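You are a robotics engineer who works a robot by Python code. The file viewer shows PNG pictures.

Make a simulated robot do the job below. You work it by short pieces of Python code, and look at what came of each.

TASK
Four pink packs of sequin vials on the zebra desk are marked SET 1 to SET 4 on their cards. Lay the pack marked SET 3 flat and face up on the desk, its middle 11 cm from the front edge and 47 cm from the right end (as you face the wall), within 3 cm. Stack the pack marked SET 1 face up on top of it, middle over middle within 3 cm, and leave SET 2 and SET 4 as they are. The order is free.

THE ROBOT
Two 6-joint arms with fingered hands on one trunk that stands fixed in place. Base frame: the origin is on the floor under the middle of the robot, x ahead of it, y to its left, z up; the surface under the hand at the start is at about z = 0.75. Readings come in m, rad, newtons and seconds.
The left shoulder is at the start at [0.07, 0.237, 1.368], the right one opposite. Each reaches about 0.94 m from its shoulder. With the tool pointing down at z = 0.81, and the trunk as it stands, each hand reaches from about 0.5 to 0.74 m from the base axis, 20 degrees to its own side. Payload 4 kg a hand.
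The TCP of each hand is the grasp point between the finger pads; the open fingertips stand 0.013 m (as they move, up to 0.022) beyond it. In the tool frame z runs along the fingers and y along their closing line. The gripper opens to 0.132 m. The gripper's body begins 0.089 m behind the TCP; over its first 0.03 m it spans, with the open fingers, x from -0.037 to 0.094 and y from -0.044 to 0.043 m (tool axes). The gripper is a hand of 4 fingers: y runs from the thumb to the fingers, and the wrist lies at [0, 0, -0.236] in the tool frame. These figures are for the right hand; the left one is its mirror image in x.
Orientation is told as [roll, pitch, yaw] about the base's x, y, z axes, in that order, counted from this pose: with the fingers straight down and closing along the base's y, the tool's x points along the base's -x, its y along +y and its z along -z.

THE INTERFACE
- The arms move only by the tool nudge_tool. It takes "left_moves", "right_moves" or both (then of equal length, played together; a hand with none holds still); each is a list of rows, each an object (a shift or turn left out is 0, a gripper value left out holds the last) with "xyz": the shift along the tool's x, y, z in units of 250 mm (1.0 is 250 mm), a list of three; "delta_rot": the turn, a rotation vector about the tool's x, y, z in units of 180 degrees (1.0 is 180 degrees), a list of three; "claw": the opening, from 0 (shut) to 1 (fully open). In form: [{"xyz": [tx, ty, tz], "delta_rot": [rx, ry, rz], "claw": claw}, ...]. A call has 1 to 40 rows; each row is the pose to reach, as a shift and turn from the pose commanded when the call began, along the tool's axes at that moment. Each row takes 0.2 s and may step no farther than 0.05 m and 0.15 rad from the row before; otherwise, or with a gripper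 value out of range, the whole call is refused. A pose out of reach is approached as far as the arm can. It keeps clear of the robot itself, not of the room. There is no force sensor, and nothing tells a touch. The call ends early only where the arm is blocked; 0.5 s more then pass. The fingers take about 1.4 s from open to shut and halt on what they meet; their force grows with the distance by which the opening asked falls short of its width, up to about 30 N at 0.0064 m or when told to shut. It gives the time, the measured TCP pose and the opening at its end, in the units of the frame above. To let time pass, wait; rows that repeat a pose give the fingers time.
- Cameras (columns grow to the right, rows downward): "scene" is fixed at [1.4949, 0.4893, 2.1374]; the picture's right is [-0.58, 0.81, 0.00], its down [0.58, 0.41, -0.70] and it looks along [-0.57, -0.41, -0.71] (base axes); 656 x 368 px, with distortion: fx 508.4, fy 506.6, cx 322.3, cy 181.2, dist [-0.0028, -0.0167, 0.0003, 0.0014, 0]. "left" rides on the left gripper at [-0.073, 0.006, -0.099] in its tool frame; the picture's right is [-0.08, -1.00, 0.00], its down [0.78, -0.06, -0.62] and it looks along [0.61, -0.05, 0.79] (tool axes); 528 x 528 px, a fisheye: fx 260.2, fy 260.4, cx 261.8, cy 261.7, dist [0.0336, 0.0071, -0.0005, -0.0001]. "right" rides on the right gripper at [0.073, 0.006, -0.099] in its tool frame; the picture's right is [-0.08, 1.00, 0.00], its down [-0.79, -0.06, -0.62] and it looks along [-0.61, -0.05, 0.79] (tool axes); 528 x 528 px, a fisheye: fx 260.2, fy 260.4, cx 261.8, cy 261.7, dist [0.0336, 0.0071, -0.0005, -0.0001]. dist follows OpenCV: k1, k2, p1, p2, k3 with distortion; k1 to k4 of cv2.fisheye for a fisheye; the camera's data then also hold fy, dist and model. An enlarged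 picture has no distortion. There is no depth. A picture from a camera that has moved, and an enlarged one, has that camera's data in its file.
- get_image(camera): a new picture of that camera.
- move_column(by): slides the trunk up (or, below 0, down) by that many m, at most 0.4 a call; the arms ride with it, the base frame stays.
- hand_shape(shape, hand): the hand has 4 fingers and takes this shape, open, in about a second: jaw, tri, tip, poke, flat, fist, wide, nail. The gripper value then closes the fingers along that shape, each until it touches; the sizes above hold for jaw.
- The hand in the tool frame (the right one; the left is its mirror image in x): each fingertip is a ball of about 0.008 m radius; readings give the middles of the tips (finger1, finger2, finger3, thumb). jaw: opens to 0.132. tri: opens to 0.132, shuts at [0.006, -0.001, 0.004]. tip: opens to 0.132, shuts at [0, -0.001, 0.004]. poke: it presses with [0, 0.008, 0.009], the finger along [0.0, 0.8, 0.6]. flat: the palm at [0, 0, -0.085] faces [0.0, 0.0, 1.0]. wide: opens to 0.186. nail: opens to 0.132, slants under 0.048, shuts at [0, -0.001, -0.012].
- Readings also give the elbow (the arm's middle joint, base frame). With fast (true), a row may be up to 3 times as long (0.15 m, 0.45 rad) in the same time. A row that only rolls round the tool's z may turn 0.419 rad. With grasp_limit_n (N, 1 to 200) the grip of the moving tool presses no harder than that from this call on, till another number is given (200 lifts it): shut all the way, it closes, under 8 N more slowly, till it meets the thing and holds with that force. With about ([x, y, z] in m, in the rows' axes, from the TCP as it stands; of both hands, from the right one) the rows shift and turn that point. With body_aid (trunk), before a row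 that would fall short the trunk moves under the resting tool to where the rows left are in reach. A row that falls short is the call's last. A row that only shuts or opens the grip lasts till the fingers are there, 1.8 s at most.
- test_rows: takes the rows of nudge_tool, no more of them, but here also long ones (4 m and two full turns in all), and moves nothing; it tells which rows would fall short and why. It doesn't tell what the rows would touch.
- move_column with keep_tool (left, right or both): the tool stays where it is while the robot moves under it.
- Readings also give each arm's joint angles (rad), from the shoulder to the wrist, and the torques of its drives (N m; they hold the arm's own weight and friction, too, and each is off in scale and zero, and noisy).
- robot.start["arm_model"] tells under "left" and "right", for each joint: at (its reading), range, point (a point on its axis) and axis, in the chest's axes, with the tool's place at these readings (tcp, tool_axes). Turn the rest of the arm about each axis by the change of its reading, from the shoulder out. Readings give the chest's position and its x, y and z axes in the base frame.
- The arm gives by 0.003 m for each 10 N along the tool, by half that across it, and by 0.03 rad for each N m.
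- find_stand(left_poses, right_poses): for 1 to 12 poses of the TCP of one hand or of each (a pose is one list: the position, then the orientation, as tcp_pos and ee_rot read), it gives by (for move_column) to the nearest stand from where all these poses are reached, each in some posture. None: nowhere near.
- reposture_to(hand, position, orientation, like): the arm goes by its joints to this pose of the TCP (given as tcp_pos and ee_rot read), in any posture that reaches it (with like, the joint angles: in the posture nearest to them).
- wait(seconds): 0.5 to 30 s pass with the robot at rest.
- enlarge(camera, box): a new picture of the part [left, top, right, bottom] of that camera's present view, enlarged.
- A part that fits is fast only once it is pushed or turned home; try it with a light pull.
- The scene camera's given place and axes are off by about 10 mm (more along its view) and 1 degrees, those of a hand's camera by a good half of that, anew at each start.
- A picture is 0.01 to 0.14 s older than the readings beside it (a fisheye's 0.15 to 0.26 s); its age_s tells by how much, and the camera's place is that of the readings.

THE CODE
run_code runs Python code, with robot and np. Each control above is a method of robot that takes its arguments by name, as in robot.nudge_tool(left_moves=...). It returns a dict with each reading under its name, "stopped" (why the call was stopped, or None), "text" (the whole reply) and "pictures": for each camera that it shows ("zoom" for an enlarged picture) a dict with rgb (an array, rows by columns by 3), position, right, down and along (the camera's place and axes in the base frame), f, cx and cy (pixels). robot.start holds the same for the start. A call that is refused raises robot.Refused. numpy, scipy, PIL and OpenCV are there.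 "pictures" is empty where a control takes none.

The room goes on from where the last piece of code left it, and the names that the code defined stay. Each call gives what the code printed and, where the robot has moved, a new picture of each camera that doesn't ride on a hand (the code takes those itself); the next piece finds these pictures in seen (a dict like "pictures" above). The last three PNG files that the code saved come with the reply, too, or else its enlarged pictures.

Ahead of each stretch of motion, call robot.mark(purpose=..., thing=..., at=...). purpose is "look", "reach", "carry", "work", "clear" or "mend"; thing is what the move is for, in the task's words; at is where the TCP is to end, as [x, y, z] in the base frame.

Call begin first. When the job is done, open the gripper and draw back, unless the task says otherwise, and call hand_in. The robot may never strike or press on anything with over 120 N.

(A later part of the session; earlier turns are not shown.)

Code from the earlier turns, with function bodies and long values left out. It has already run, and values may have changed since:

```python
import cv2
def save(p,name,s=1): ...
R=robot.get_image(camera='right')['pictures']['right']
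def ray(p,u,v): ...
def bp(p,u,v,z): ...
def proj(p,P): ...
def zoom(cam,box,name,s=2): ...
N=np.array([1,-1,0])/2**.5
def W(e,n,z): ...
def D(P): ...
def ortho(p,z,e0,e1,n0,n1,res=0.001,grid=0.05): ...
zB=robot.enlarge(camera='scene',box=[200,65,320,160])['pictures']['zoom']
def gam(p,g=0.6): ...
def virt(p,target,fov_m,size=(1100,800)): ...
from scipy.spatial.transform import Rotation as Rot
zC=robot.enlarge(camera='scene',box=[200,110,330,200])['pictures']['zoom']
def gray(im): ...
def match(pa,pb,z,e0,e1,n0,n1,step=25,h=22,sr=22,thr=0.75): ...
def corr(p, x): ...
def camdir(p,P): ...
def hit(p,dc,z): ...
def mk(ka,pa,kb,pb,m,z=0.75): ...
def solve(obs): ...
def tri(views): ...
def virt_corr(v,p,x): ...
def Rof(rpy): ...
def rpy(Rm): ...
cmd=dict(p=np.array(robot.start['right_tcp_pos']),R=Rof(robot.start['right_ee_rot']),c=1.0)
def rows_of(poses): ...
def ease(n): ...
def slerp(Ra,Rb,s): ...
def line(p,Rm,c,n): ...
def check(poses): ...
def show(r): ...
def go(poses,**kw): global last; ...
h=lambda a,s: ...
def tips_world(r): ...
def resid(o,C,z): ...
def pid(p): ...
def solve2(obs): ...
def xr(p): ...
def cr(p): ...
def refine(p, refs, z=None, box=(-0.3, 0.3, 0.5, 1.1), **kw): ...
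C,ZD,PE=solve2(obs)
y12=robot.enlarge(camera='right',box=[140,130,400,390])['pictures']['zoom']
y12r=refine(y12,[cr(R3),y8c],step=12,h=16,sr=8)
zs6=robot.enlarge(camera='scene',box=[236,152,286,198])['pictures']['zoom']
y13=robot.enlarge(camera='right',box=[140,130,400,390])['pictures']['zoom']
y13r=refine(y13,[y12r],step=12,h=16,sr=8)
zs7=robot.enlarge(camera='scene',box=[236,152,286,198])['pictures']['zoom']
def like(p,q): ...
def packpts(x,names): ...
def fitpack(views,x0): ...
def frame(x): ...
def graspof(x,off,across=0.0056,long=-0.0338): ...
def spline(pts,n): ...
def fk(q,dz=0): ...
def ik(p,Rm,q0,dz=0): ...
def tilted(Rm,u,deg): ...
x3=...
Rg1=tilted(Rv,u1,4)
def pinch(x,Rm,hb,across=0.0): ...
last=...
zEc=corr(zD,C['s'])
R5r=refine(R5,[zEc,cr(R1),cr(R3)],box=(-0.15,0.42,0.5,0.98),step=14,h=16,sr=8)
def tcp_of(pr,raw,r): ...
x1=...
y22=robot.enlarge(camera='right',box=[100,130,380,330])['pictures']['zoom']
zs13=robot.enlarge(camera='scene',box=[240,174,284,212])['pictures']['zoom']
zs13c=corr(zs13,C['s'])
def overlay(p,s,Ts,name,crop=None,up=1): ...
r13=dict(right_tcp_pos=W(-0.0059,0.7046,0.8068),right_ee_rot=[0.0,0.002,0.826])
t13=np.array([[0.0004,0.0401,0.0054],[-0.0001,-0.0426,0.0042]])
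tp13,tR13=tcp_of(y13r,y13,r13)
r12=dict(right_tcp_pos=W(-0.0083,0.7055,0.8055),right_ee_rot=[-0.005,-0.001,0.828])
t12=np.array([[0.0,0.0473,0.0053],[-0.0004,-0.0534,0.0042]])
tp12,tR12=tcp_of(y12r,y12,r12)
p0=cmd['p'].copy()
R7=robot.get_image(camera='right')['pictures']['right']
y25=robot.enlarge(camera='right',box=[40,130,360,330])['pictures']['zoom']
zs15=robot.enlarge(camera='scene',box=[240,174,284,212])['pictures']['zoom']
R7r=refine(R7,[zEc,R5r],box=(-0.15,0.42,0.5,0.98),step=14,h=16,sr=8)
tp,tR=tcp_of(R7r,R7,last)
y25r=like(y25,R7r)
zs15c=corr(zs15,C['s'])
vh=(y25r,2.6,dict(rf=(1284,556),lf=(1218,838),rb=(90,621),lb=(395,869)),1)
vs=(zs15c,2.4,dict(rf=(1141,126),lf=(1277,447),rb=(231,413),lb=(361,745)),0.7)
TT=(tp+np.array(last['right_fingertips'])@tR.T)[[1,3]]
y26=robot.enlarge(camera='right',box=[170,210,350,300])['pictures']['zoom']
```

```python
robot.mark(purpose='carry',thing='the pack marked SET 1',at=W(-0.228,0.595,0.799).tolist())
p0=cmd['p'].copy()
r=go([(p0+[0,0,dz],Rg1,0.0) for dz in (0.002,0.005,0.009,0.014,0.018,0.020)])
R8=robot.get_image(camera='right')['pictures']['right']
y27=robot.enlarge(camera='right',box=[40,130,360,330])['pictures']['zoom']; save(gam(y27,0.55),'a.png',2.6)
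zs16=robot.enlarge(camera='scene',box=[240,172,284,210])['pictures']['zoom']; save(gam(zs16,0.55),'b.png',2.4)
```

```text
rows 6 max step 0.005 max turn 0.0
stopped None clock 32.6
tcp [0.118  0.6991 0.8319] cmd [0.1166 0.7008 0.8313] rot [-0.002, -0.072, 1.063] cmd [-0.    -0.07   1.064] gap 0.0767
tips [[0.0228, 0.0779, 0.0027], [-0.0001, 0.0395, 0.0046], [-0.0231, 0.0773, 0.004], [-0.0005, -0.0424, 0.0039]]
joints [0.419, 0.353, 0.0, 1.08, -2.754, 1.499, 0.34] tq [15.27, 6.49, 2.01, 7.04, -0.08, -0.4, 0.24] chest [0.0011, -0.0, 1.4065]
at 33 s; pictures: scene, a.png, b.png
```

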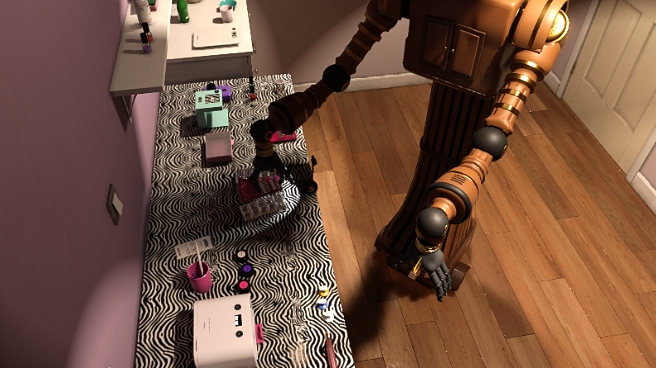

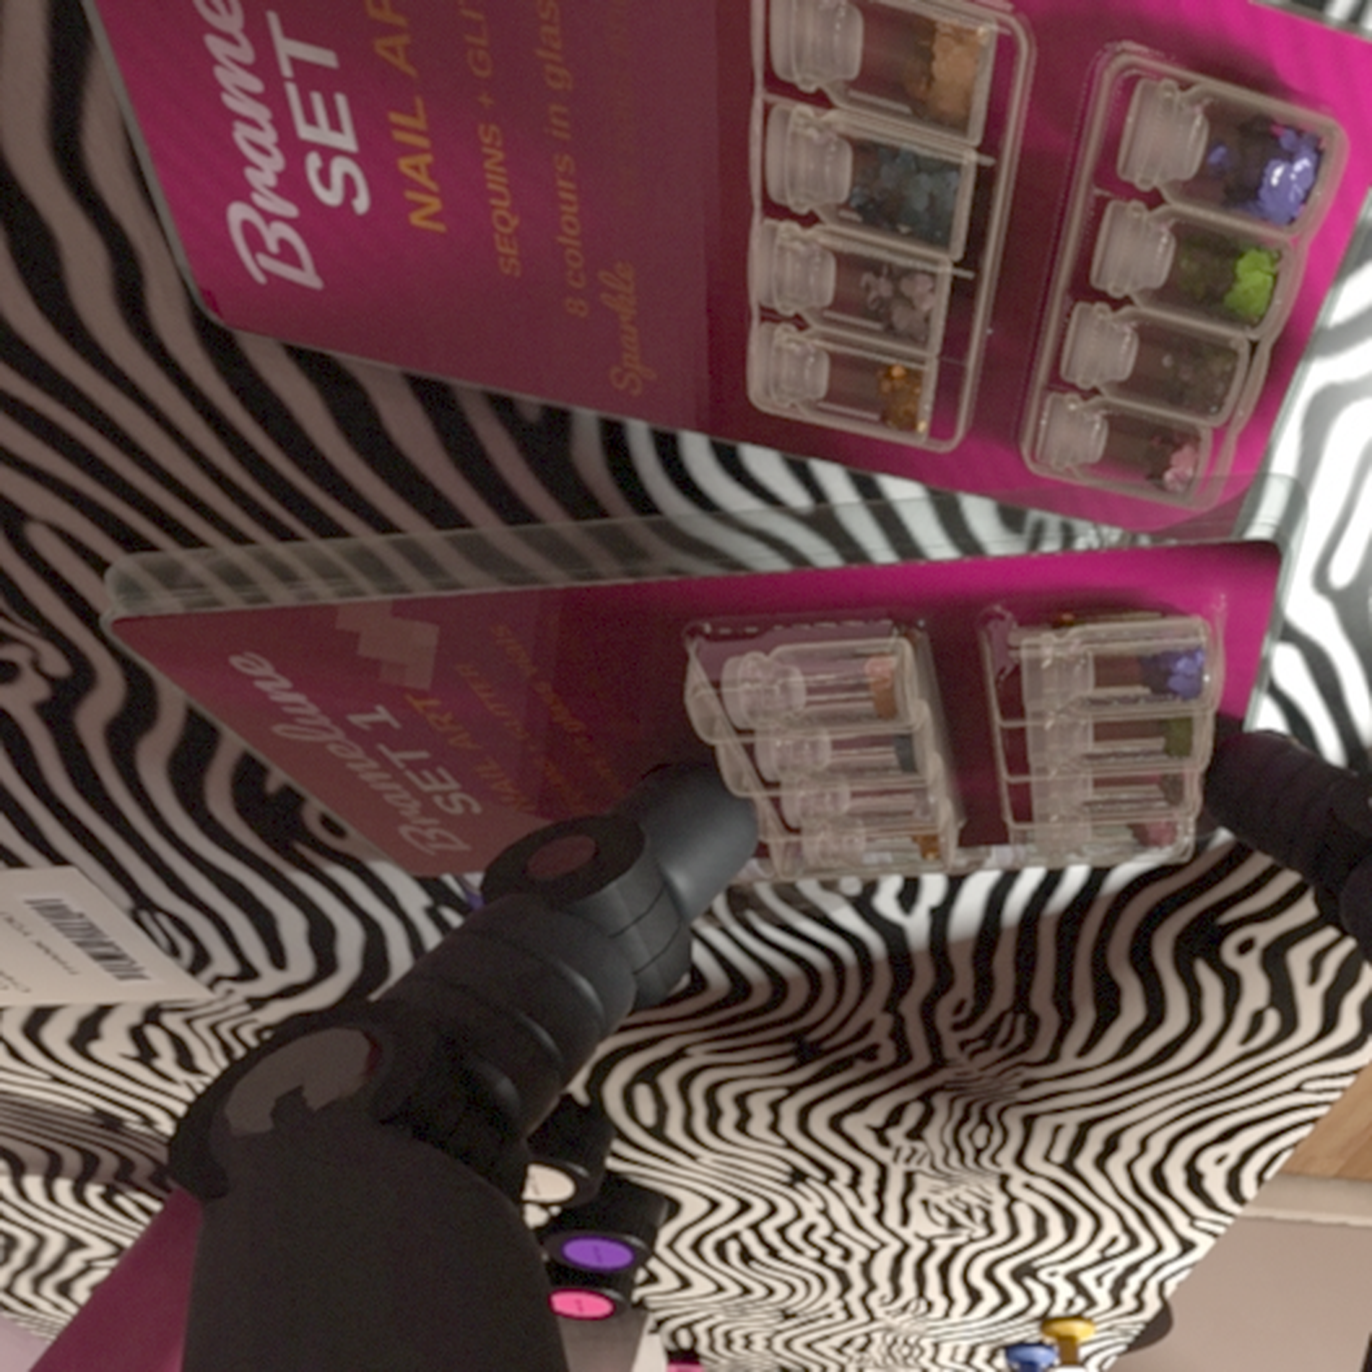

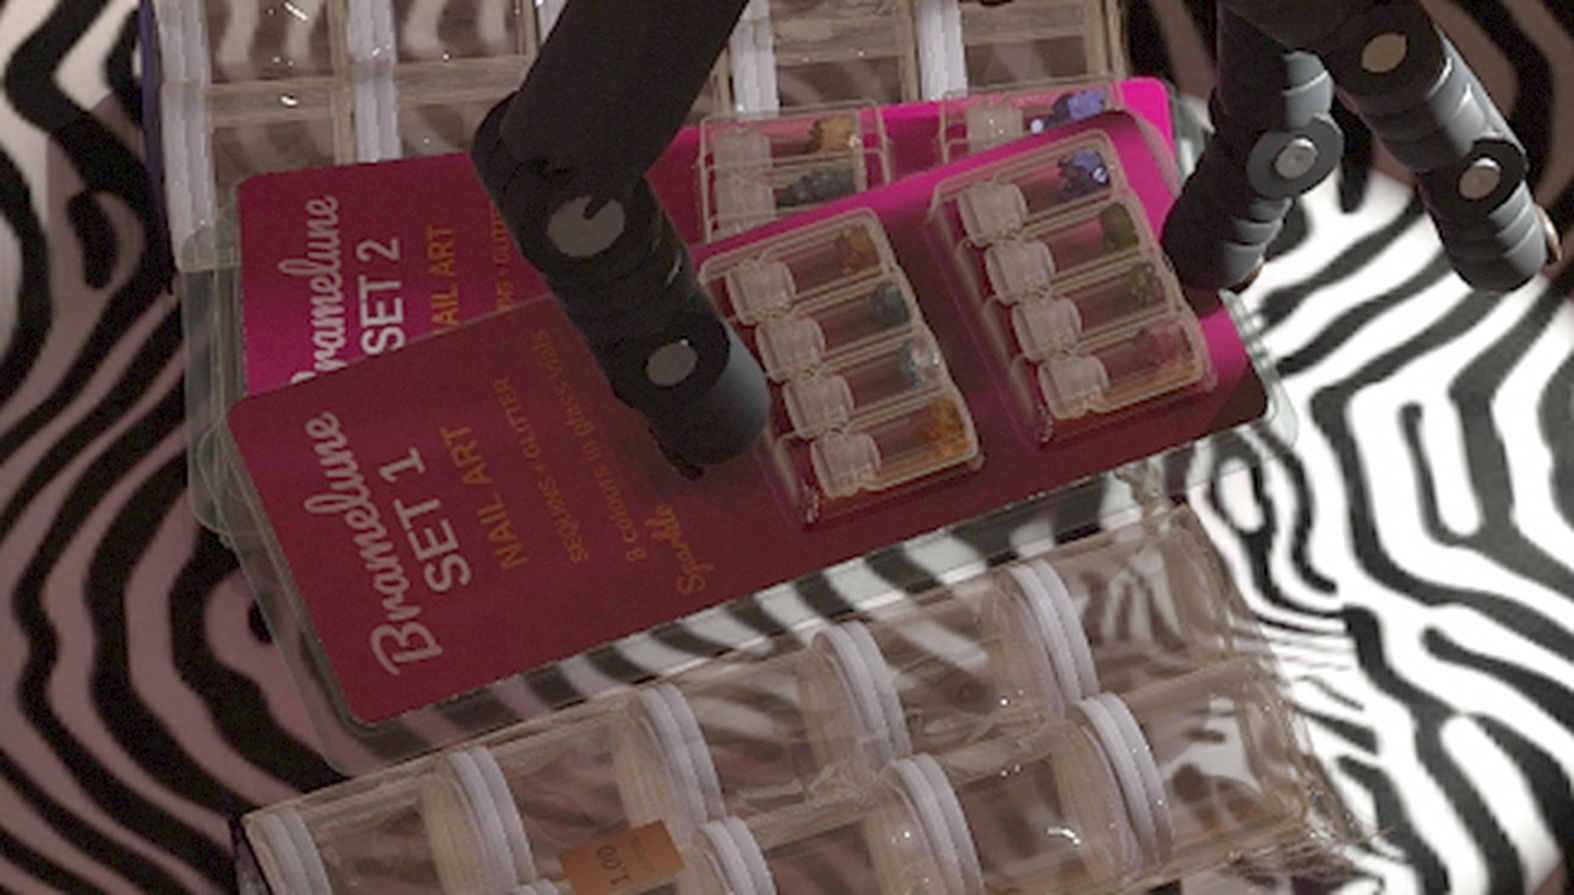

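```python
y28=robot.enlarge(camera='right',box=[40,130,360,330])['pictures']['zoom']
print('change',np.abs(cv2.GaussianBlur(y28['rgb'],(0,0),1).astype(float)-cv2.GaussianBlur(y27['rgb'],(0,0),1)).mean())
save(gam(y28,0.55),'a.png',2.6)
R8=robot.get_image(camera='right')['pictures']['right']
R8r=refine(R8,[zEc,R5r],box=(-0.15,0.42,0.5,0.98),step=14,h=16,sr=8)
tp,tR=tcp_of(R8r,R8,last); print(D(tp).round(4),rpy(tR).round(4))
y27r=like(y27,R8r); zs16c=corr(zs16,C['s'])
vh=(y27r,2.6,dict(rf=(1283,538),lf=(1219,838),rb=(106,619),lb=(405,876)),1)
vs=(zs16c,2.4,dict(rf=(1136,107),lf=(1271,415),rb=(223,401),lb=(361,728)),0.7)
TT=(tp+np.array(last['right_fingertips'])@tR.T)[[1,3]]
for v in ([vh],[vh,vs]):
    xx=fitpack(v,x1); c2,a2,u2,n2=frame(xx)
    for T in TT: print('   tip long/across/height',[float(round((T-c2)@w,4)) for w in (u2,a2,n2)])
# pack in the tool frame
Rpk=Rot.from_rotvec(xx[3:]).as_matrix(); rel_R=tR.T@Rpk; rel_p=tR.T@(c2-tp)
c3,a3,u3,n3=frame(x3)
HB=0.7847-0.7609   # card to card, as SET 2 lies on SET 4
cT=c3+np.array([0,0,HB])-0.010*N
RT=np.eye(3)@rel_R.T; PT=cT-RT@rel_p
print('card target',D(cT).round(4),'tcp',D(PT).round(4),np.degrees(rpy(RT)).round(1))
for z in (0,0.015,0.03): print(ik(PT+[0,0,z],RT,[-0.6,1,0,1.4,-1.6,0.7,0.4],0.04))
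```

```text
change 1.5956056779920416
822 matches, cost 120.3 x [ 0.6 -0.1  1.1 -1.1  2.  -0.3] cam [0.042  0.7098 0.9181] shift [ 0.5 -0.7 -0.9]
[0.1186 0.6981 0.8311] [-0.0008 -0.0733  1.0645]
centre [0.1218 0.7327 0.8137] long [ 0.261  0.965 -0.001] across [ 0.945 -0.255 -0.206] res mm 1.12
{'rf': [0.0742, 0.6694, 0.8199], 'lf': [0.1311, 0.654, 0.8075], 'rb': [0.1125, 0.8113, 0.8198], 'lb': [0.1695, 0.7959, 0.8074]}
   tip long/across/height [-0.0737, 0.003, 0.0137]
   tip long/across/height [0.0082, 0.0044, 0.0148]
centre [0.1216 0.733  0.814 ] long [ 0.263  0.965 -0.008] across [ 0.942 -0.259 -0.213] res mm 1.15
{'rf': [0.0739, 0.6699, 0.8211], 'lf': [0.1307, 0.6543, 0.8082], 'rb': [0.1126, 0.8117, 0.8198], 'lb': [0.1694, 0.7961, 0.807]}
   tip long/across/height [-0.0741, 0.0035, 0.0129]
   tip long/across/height [0.0078, 0.0046, 0.0146]
card target [-0.228   0.629   0.7844] tcp [-0.2255  0.5944  0.8022] [ -0.7 -16.5  45.8]
(array([-0.78348609,  1.16386109,  0.        ,  1.47027716, -1.48199756,  0.60604409,  0.32566376]), np.float64(2.3054033110118595e-26))
(array([-0.87828954,  1.26566165,  0.        ,  1.5169056 , -1.37678633,  0.52421724,  0.32935971]), np.float64(4.1858169294859646e-18))
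(array([-1.03818851,  1.43190549,  0.        ,  1.56119387, -1.12509945,  0.37834544,  0.24004542]), np.float64(2.896045851610064e-19))
at 33 s; pictures: a.png
```

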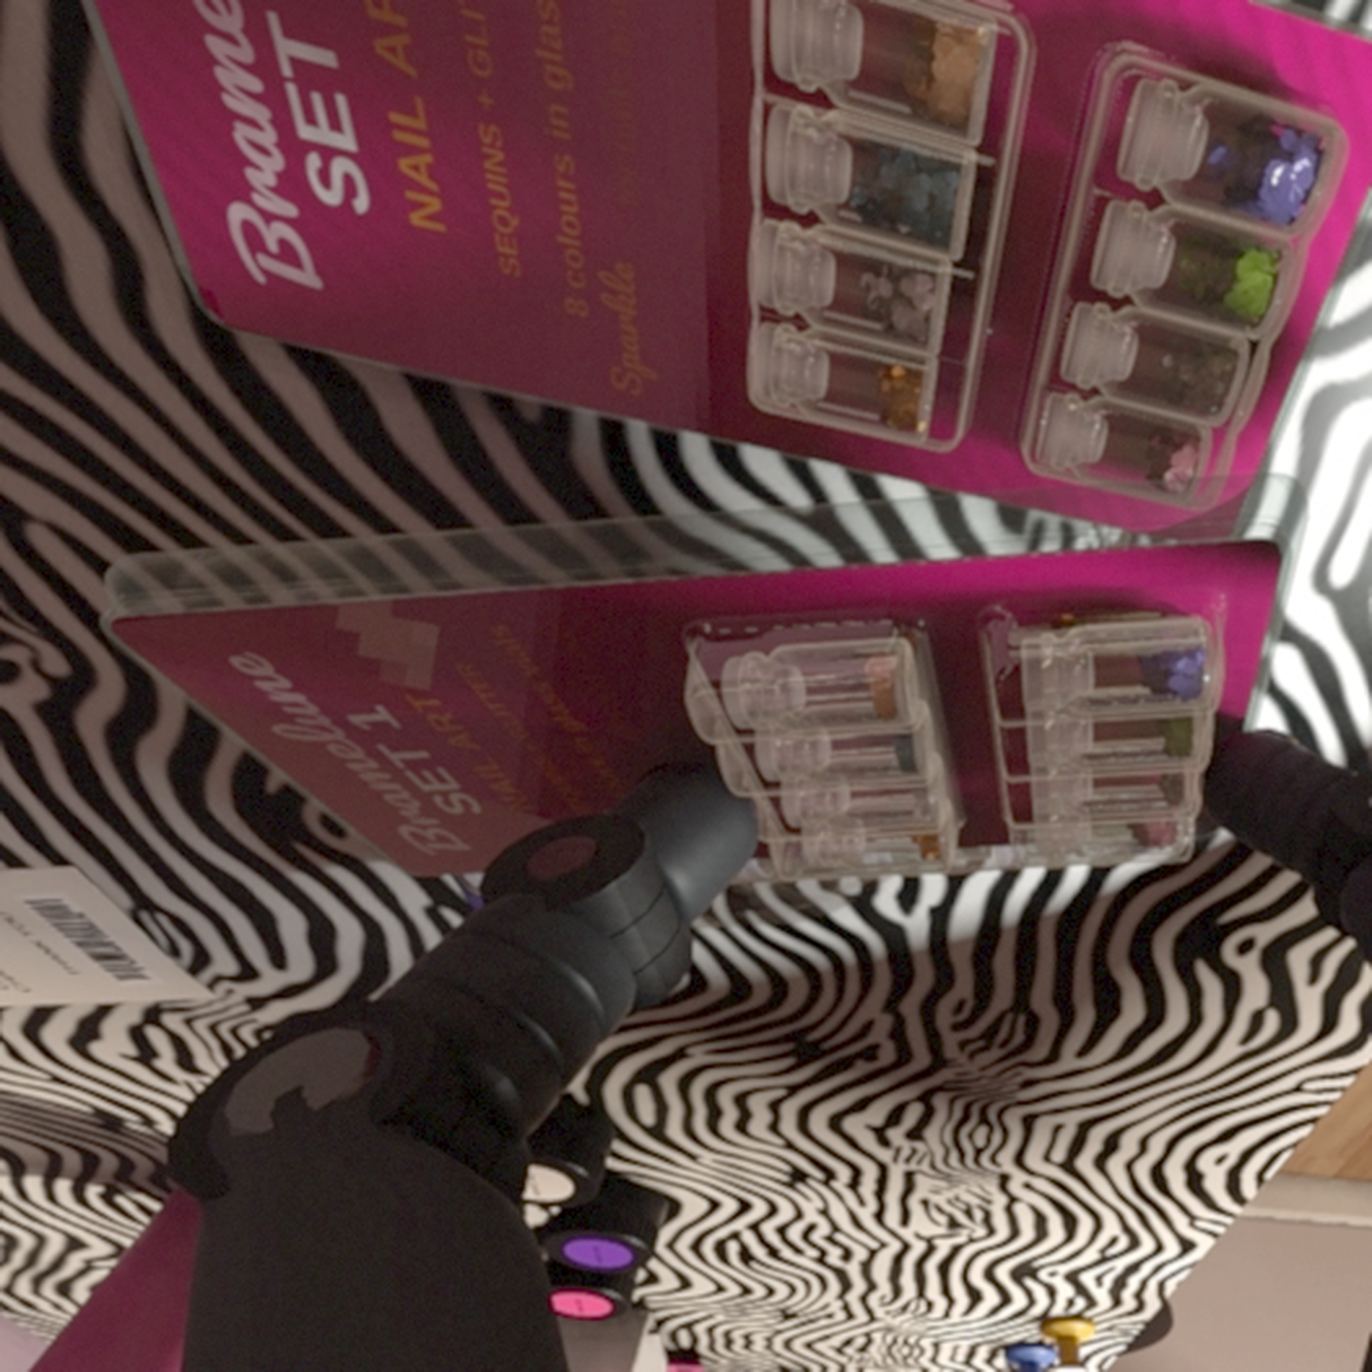

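```python
p0=cmd['p'].copy(); Ra=cmd['R'].copy()
RTc=RT@tR.T@Ra
PTc=PT+W(-0.001,0.002,0)
End=PTc+[0,0,0.005]
pts,s=spline([p0,p0+W(-0.006,0,0.012),W(0.06,0.70,0.851),W(-0.02,0.688,0.848),W(-0.12,0.648,0.833),W(-0.20,0.607,0.816),End],18)
poses=[(p,slerp(Ra,RTc,float(0.5-0.5*np.cos(np.pi*np.clip(k/0.9,0,1)))),0.0) for p,k in zip(pts,s)]
check(poses)
q=np.array(last['right_joint angles'])
for p,Rm,c in poses:
    Rw=Rm@Ra.T@tR; cc=p+(tp-p0)+Rw@rel_p; xw=np.r_[cc,Rot.from_matrix(Rw@rel_R).as_rotvec()]
    K=D(packpts(xw,['rf','lf','rb','lb'])); q,co=ik(p,Rm,q,0.04)
    print(D(p).round(3),'bottom z',(K[:,2].min()-0.0115).round(3),'e',K[:,0].min().round(3),K[:,0].max().round(3),q.round(2))
t=robot.test_rows(right_moves=rows_of(poses+[(PTc,RTc,0.0)]))['text']; print(t)
if 'every row' in t:
    robot.mark(purpose='carry',thing='the pack marked SET 1',at=PTc.tolist())
    r=go(poses)
    R9=robot.get_image(camera='right')['pictures']['right']
    y29=robot.enlarge(camera='right',box=[40,130,360,330])['pictures']['zoom']; save(gam(y29,0.65),'a.png',2.6)
    zs17=robot.enlarge(camera='scene',box=[252,118,306,152])['pictures']['zoom']; save(gam(zs17,0.6),'b.png',2.4)
```

```text
rows 18 max step 0.0328 max turn 0.052
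[0.116 0.701 0.834] bottom z 0.798 e 0.073 0.168 [ 0.42  0.36  0.    1.08 -2.75  1.51  0.34]
[0.112 0.701 0.842] bottom z 0.806 e 0.069 0.165 [ 0.41  0.37  0.    1.11 -2.74  1.53  0.35]
[0.1   0.701 0.849] bottom z 0.813 e 0.058 0.153 [ 0.38  0.4   0.    1.16 -2.71  1.55  0.36]
[0.082 0.701 0.851] bottom z 0.816 e 0.039 0.134 [ 0.34  0.44  0.    1.21 -2.66  1.55  0.37]
[0.059 0.7   0.851] bottom z 0.816 e 0.017 0.109 [ 0.29  0.49  0.    1.25 -2.59  1.54  0.38]
[0.032 0.698 0.85 ] bottom z 0.816 e -0.009 0.081 [ 0.22  0.56  0.    1.3  -2.5   1.51  0.41]
[0.002 0.693 0.849] bottom z 0.816 e -0.037 0.049 [ 0.13  0.64  0.    1.35 -2.39  1.46  0.44]
[-0.029  0.686  0.847] bottom z 0.814 e -0.067 0.015 [ 0.02  0.73  0.    1.39 -2.27  1.38  0.48]
[-0.059  0.675  0.843] bottom z 0.811 e -0.096 -0.02 [-0.1   0.82  0.    1.44 -2.15  1.27  0.52]
[-0.089  0.663  0.839] bottom z 0.807 e -0.124 -0.053 [-0.23  0.9   0.    1.47 -2.02  1.14  0.55]
[-0.118  0.649  0.833] bottom z 0.803 e -0.15 -0.084 [-0.36  0.99  0.    1.49 -1.9   1.01  0.56]
[-0.144  0.636  0.829] bottom z 0.799 e -0.175 -0.112 [-0.49  1.06  0.    1.51 -1.79  0.89  0.55]
[-0.167  0.623  0.824] bottom z 0.794 e -0.198 -0.137 [-0.6   1.12  0.    1.52 -1.69  0.78  0.52]
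[-0.187  0.613  0.819] bottom z 0.79 e -0.218 -0.158 [-0.69  1.16  0.    1.51 -1.61  0.69  0.47]
[-0.204  0.605  0.815] bottom z 0.785 e -0.235 -0.174 [-0.75  1.18  0.    1.51 -1.54  0.64  0.42]
[-0.216  0.6    0.811] bottom z 0.781 e -0.247 -0.187 [-0.78  1.19  0.    1.49 -1.5   0.61  0.37]
[-0.224  0.597  0.808] bottom z 0.779 e -0.255 -0.194 [-0.8   1.19  0.    1.48 -1.47  0.6   0.34]
[-0.227  0.596  0.807] bottom z 0.778 e -0.257 -0.197 [-0.8   1.19  0.    1.48 -1.46  0.59  0.33]
every row is in reach
right fingertips at the last pose, as now bent (base frame): [[0.19, -0.542, 0.792], [0.233, -0.552, 0.797], [0.22, -0.51, 0.805], [0.291, -0.61, 0.799]]
rows 18 max step 0.0328 max turn 0.052
stopped None clock 36.6
tcp [-0.228   0.5955  0.807 ] cmd [-0.2265  0.5964  0.8072] rot [-0.01, -0.288, 0.801] cmd [-0.011 -0.284  0.798] gap 0.0758
tips [[0.0228, 0.0779, 0.0027], [0.0002, 0.0387, 0.0051], [-0.0231, 0.0773, 0.004], [0.0, -0.0405, 0.0034]]
joints [-0.81, 1.194, 0.0, 1.48, -1.449, 0.586, 0.323] tq [-0.08, 12.45, 2.02, 0.27, 0.08, -0.6, 0.26] chest [0.0007, -0.0001, 1.4065]
at 37 s; pictures: scene, a.png, b.png
```

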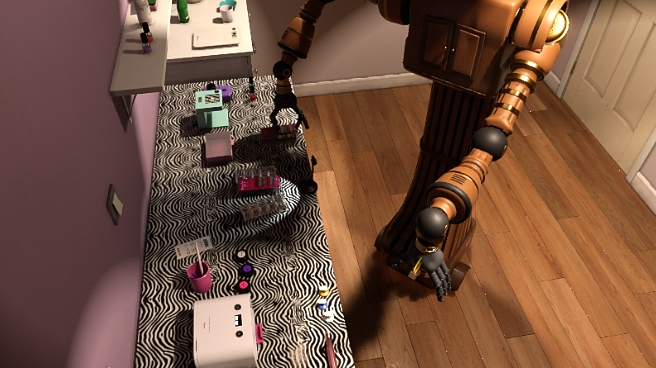

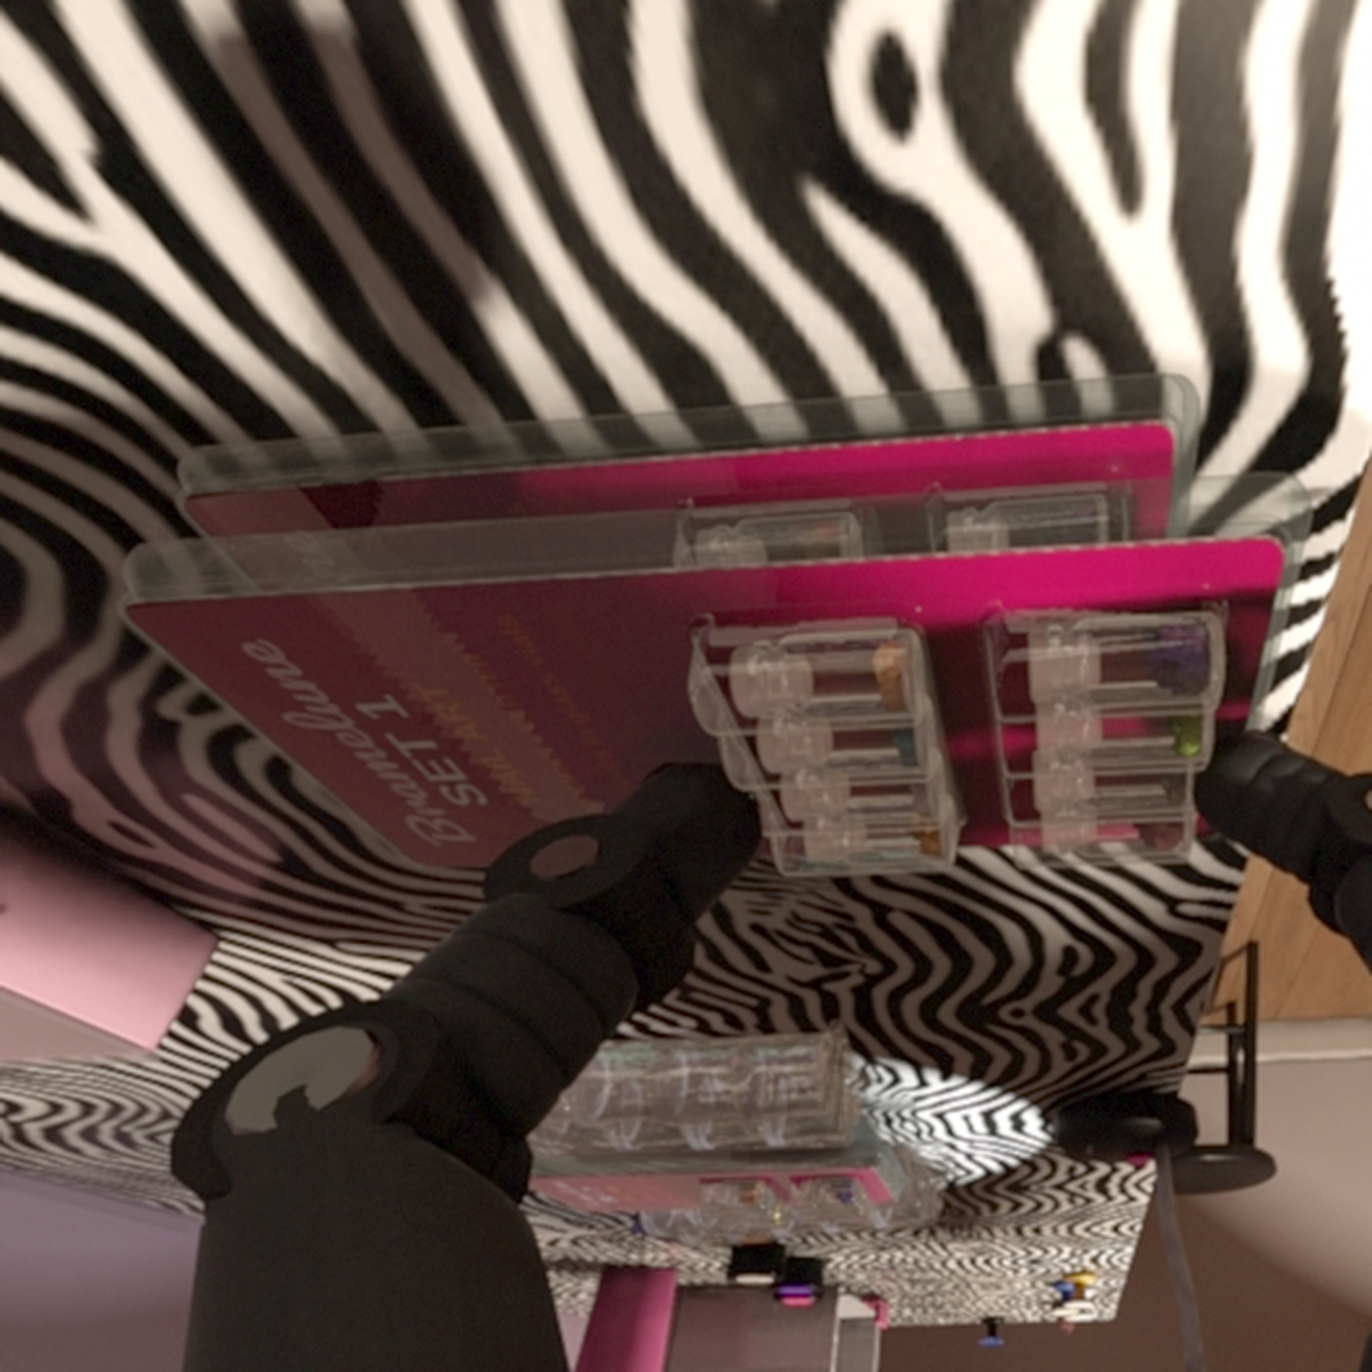

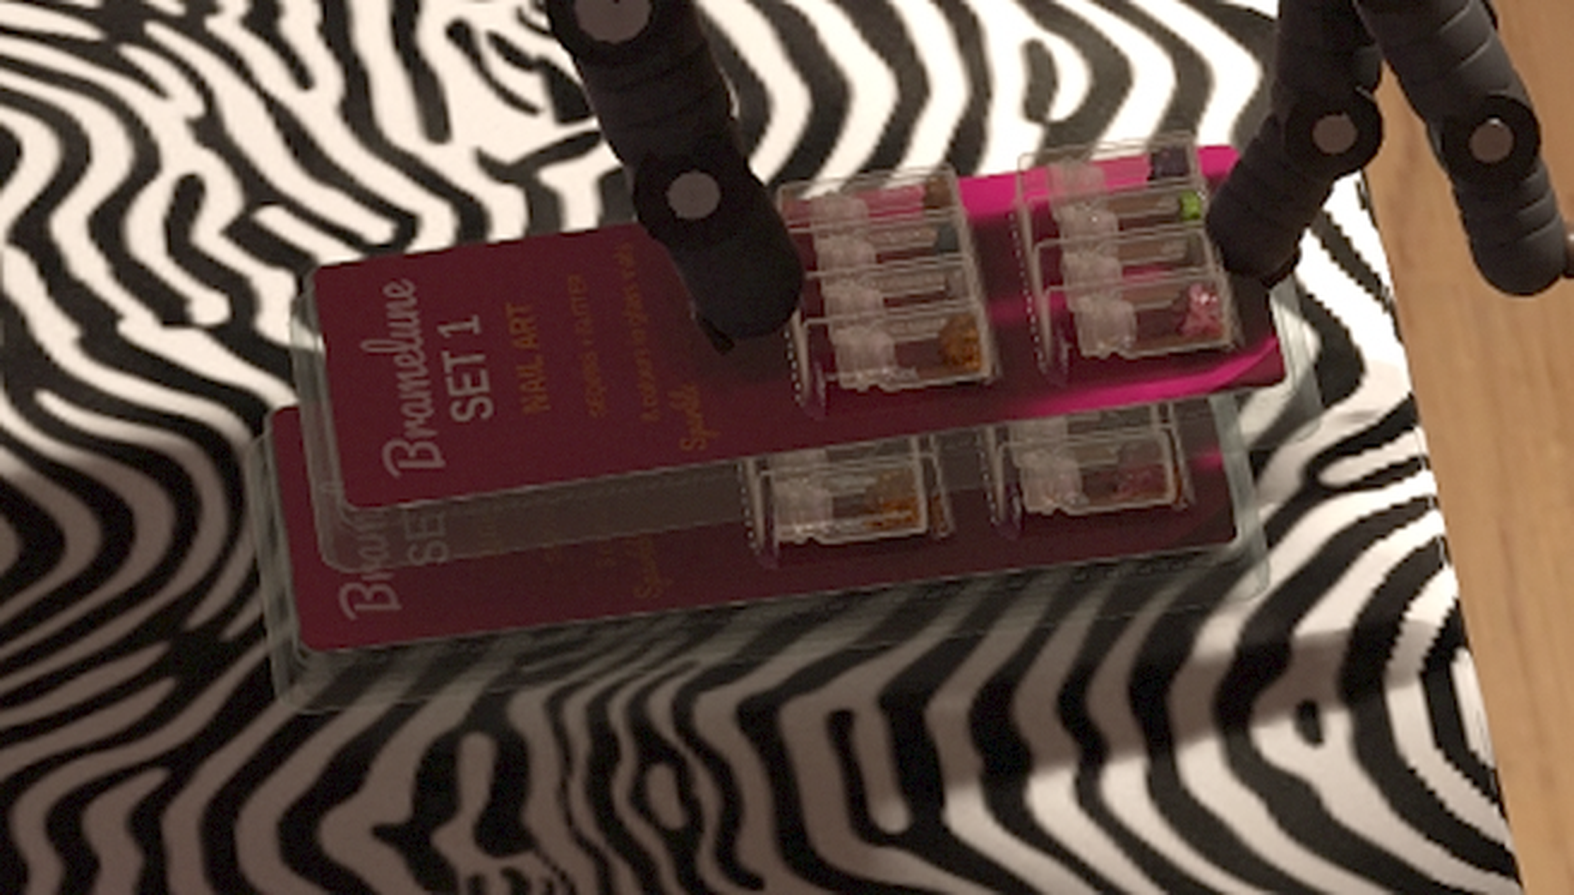

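```python
zs17c=corr(zs17,C['s'])
R9r=refine(R9,[corr(zB,C['s']),corr(zC,C['s']),cr(R)],box=(-0.45,-0.05,0.5,0.86),step=12,h=16,sr=8)
y29r=like(y29,R9r)
xa=fitpack([(y29r,2.6,dict(rf=(1286,535),rb=(123,603),lb=(418,868)),1),(zs17c,2.4,dict(rf=(1240,141),lf=(1287,380),rb=(311,269),lb=(349,510)),0.7)],np.r_[W(-0.228,0.63,0.79),0,0,0])
xb=fitpack([(y29r,2.6,dict(rf=(1174,422),rb=(183,494)),1),(zs17c,2.4,dict(lf=(1239,540),rb=(269,411),lb=(303,653)),0.7)],x3)
print('offset',D(xa[:3]-xb[:3]).round(4),'HB',HB)
```

```text
493 matches, cost 90.9 x [ 0.3 -0.3  0.4  1.7  2.3 -0.3] cam [-0.3198  0.5855  0.8771] shift [ 0.2 -0.2 -0.5]
centre [-0.2284  0.6287  0.7891] long [ 0.007  1.    -0.022] across [ 1.    -0.007  0.011] res mm 0.69
{'rf': [-0.2591, 0.5555, 0.7903], 'lf': [-0.1988, 0.555, 0.791], 'rb': [-0.258, 0.7024, 0.7871], 'lb': [-0.1977, 0.702, 0.7878]}
centre [-0.2271  0.638   0.7602] long [ 0.005  1.    -0.003] across [ 1.    -0.005  0.011] res mm 0.5
{'rf': [-0.2576, 0.5647, 0.7601], 'lf': [-0.1973, 0.5643, 0.7608], 'rb': [-0.2568, 0.7117, 0.7596], 'lb': [-0.1965, 0.7113, 0.7603]}
offset [-0.0013 -0.0093  0.0289] HB 0.023799999999999932
at 37 s; pictures: none, as the robot has not moved
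```

```python
p0=cmd['p'].copy(); Rc=cmd['R'].copy(); pe=p0+W(0.0008,0,-0.0052)
r=go([(p0+(pe-p0)*k,Rc,0.0) for k in (0.4,0.8,1.0)])
zs18=robot.enlarge(camera='scene',box=[252,118,306,152])['pictures']['zoom']; save(gam(zs18,0.6),'a.png',2.4)
robot.mark(purpose='clear',thing='the pack marked SET 1',at=W(-0.17,0.645,0.895).tolist())
r=go([(pe,Rc,0.58)])
y30=robot.enlarge(camera='right',box=[40,130,360,330])['pictures']['zoom']; save(gam(y30,0.65),'b.png',2.6)
zs19=robot.enlarge(camera='scene',box=[252,118,306,152])['pictures']['zoom']; save(gam(zs19,0.6),'c.png',2.4)
Rend=Rof([0,0,np.radians(45)])
pts,s=spline([pe,pe+W(0,0,0.015),W(-0.212,0.608,0.845),W(-0.17,0.645,0.895)],10)
poses=[(p,slerp(Rc,Rend,float(k)),float(0.58+0.42*np.clip((k-0.15)/0.6,0,1))) for p,k in zip(pts,s)]
check(poses); q=np.array(last['right_joint angles'])
for p,Rm,c in poses: q,co=ik(p,Rm,q,0.04); print(D(p).round(3),q.round(2),round(co,6))
print(robot.test_rows(right_moves=rows_of(poses))['text'])
```

```text
rows 3 max step 0.0021 max turn 0.0
stopped None clock 37.6
tcp [-0.227   0.5958  0.8011] cmd [-0.2257  0.5964  0.802 ] rot [-0.011, -0.285, 0.801] cmd [-0.011 -0.284  0.798] gap 0.0757
tips [[0.0228, 0.0768, 0.0035], [0.0002, 0.0387, 0.0051], [-0.0232, 0.0769, 0.0033], [0.0, -0.0405, 0.0034]]
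joints [-0.78, 1.162, 0.0, 1.466, -1.482, 0.611, 0.321] tq [0.31, 11.95, 2.22, 0.07, -0.03, -0.51, 0.24] chest [0.0006, 0.0001, 1.4065]
rows 1 max step 0.0 max turn 0.0
stopped None clock 38.3
tcp [-0.227   0.5958  0.8009] cmd [-0.2257  0.5964  0.802 ] rot [-0.01, -0.285, 0.8] cmd [-0.011 -0.284  0.798] gap 0.0807
tips [[0.0228, 0.0768, 0.0035], [0.0, 0.0413, 0.0058], [-0.0232, 0.0769, 0.0033], [-0.0002, -0.0428, 0.0041]]
joints [-0.78, 1.161, 0.0, 1.466, -1.484, 0.611, 0.321] tq [0.59, 11.24, 2.02, 0.09, -0.02, -0.45, 0.21] chest [0.0007, -0.0, 1.4065]
rows 10 max step 0.0191 max turn 0.044
[-0.226  0.596  0.805] [-0.79  1.18  0.    1.48 -1.49  0.61  0.35] 0.0
[-0.226  0.596  0.814] [-0.84  1.24  0.    1.52 -1.49  0.57  0.41] 0.0
[-0.223  0.599  0.827] [-0.9   1.33  0.    1.56 -1.49  0.53  0.5 ] 0.0
[-0.215  0.605  0.841] [-0.95  1.43  0.    1.61 -1.51  0.49  0.63] 0.0
[-0.205  0.614  0.854] [-1.02  1.57  0.    1.64 -1.49  0.45  0.74] 1e-06
[-0.194  0.623  0.867] [-0.95  1.57  0.    1.66 -1.6   0.55  0.85] 2e-06
[-0.185  0.632  0.879] [-0.79  1.46  0.    1.68 -1.74  0.75  0.9 ] 0.0
[-0.177  0.639  0.887] [-0.67  1.39  0.    1.69 -1.82  0.9   0.91] 0.0
[-0.172  0.643  0.893] [-0.61  1.34  0.    1.69 -1.87  0.99  0.92] 0.0
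[-0.17   0.645  0.895] [-0.58  1.33  0.    1.69 -1.88  1.02  0.92] 0.0
right hand would fall short: row 5, 6 (row 5: the arm can't take that pose from this posture; short by 0.008 m and 0.017 rad; another posture of the arm reaches the last pose; with body_aid the robot looks for a place from which the rows are in reach)
right fingertips at the last pose, as now bent (base frame): [[0.264, -0.537, 0.891], [0.306, -0.546, 0.889], [0.296, -0.505, 0.891], [0.365, -0.606, 0.891]]
at 38 s; pictures: scene, a.png, b.png, c.png
```

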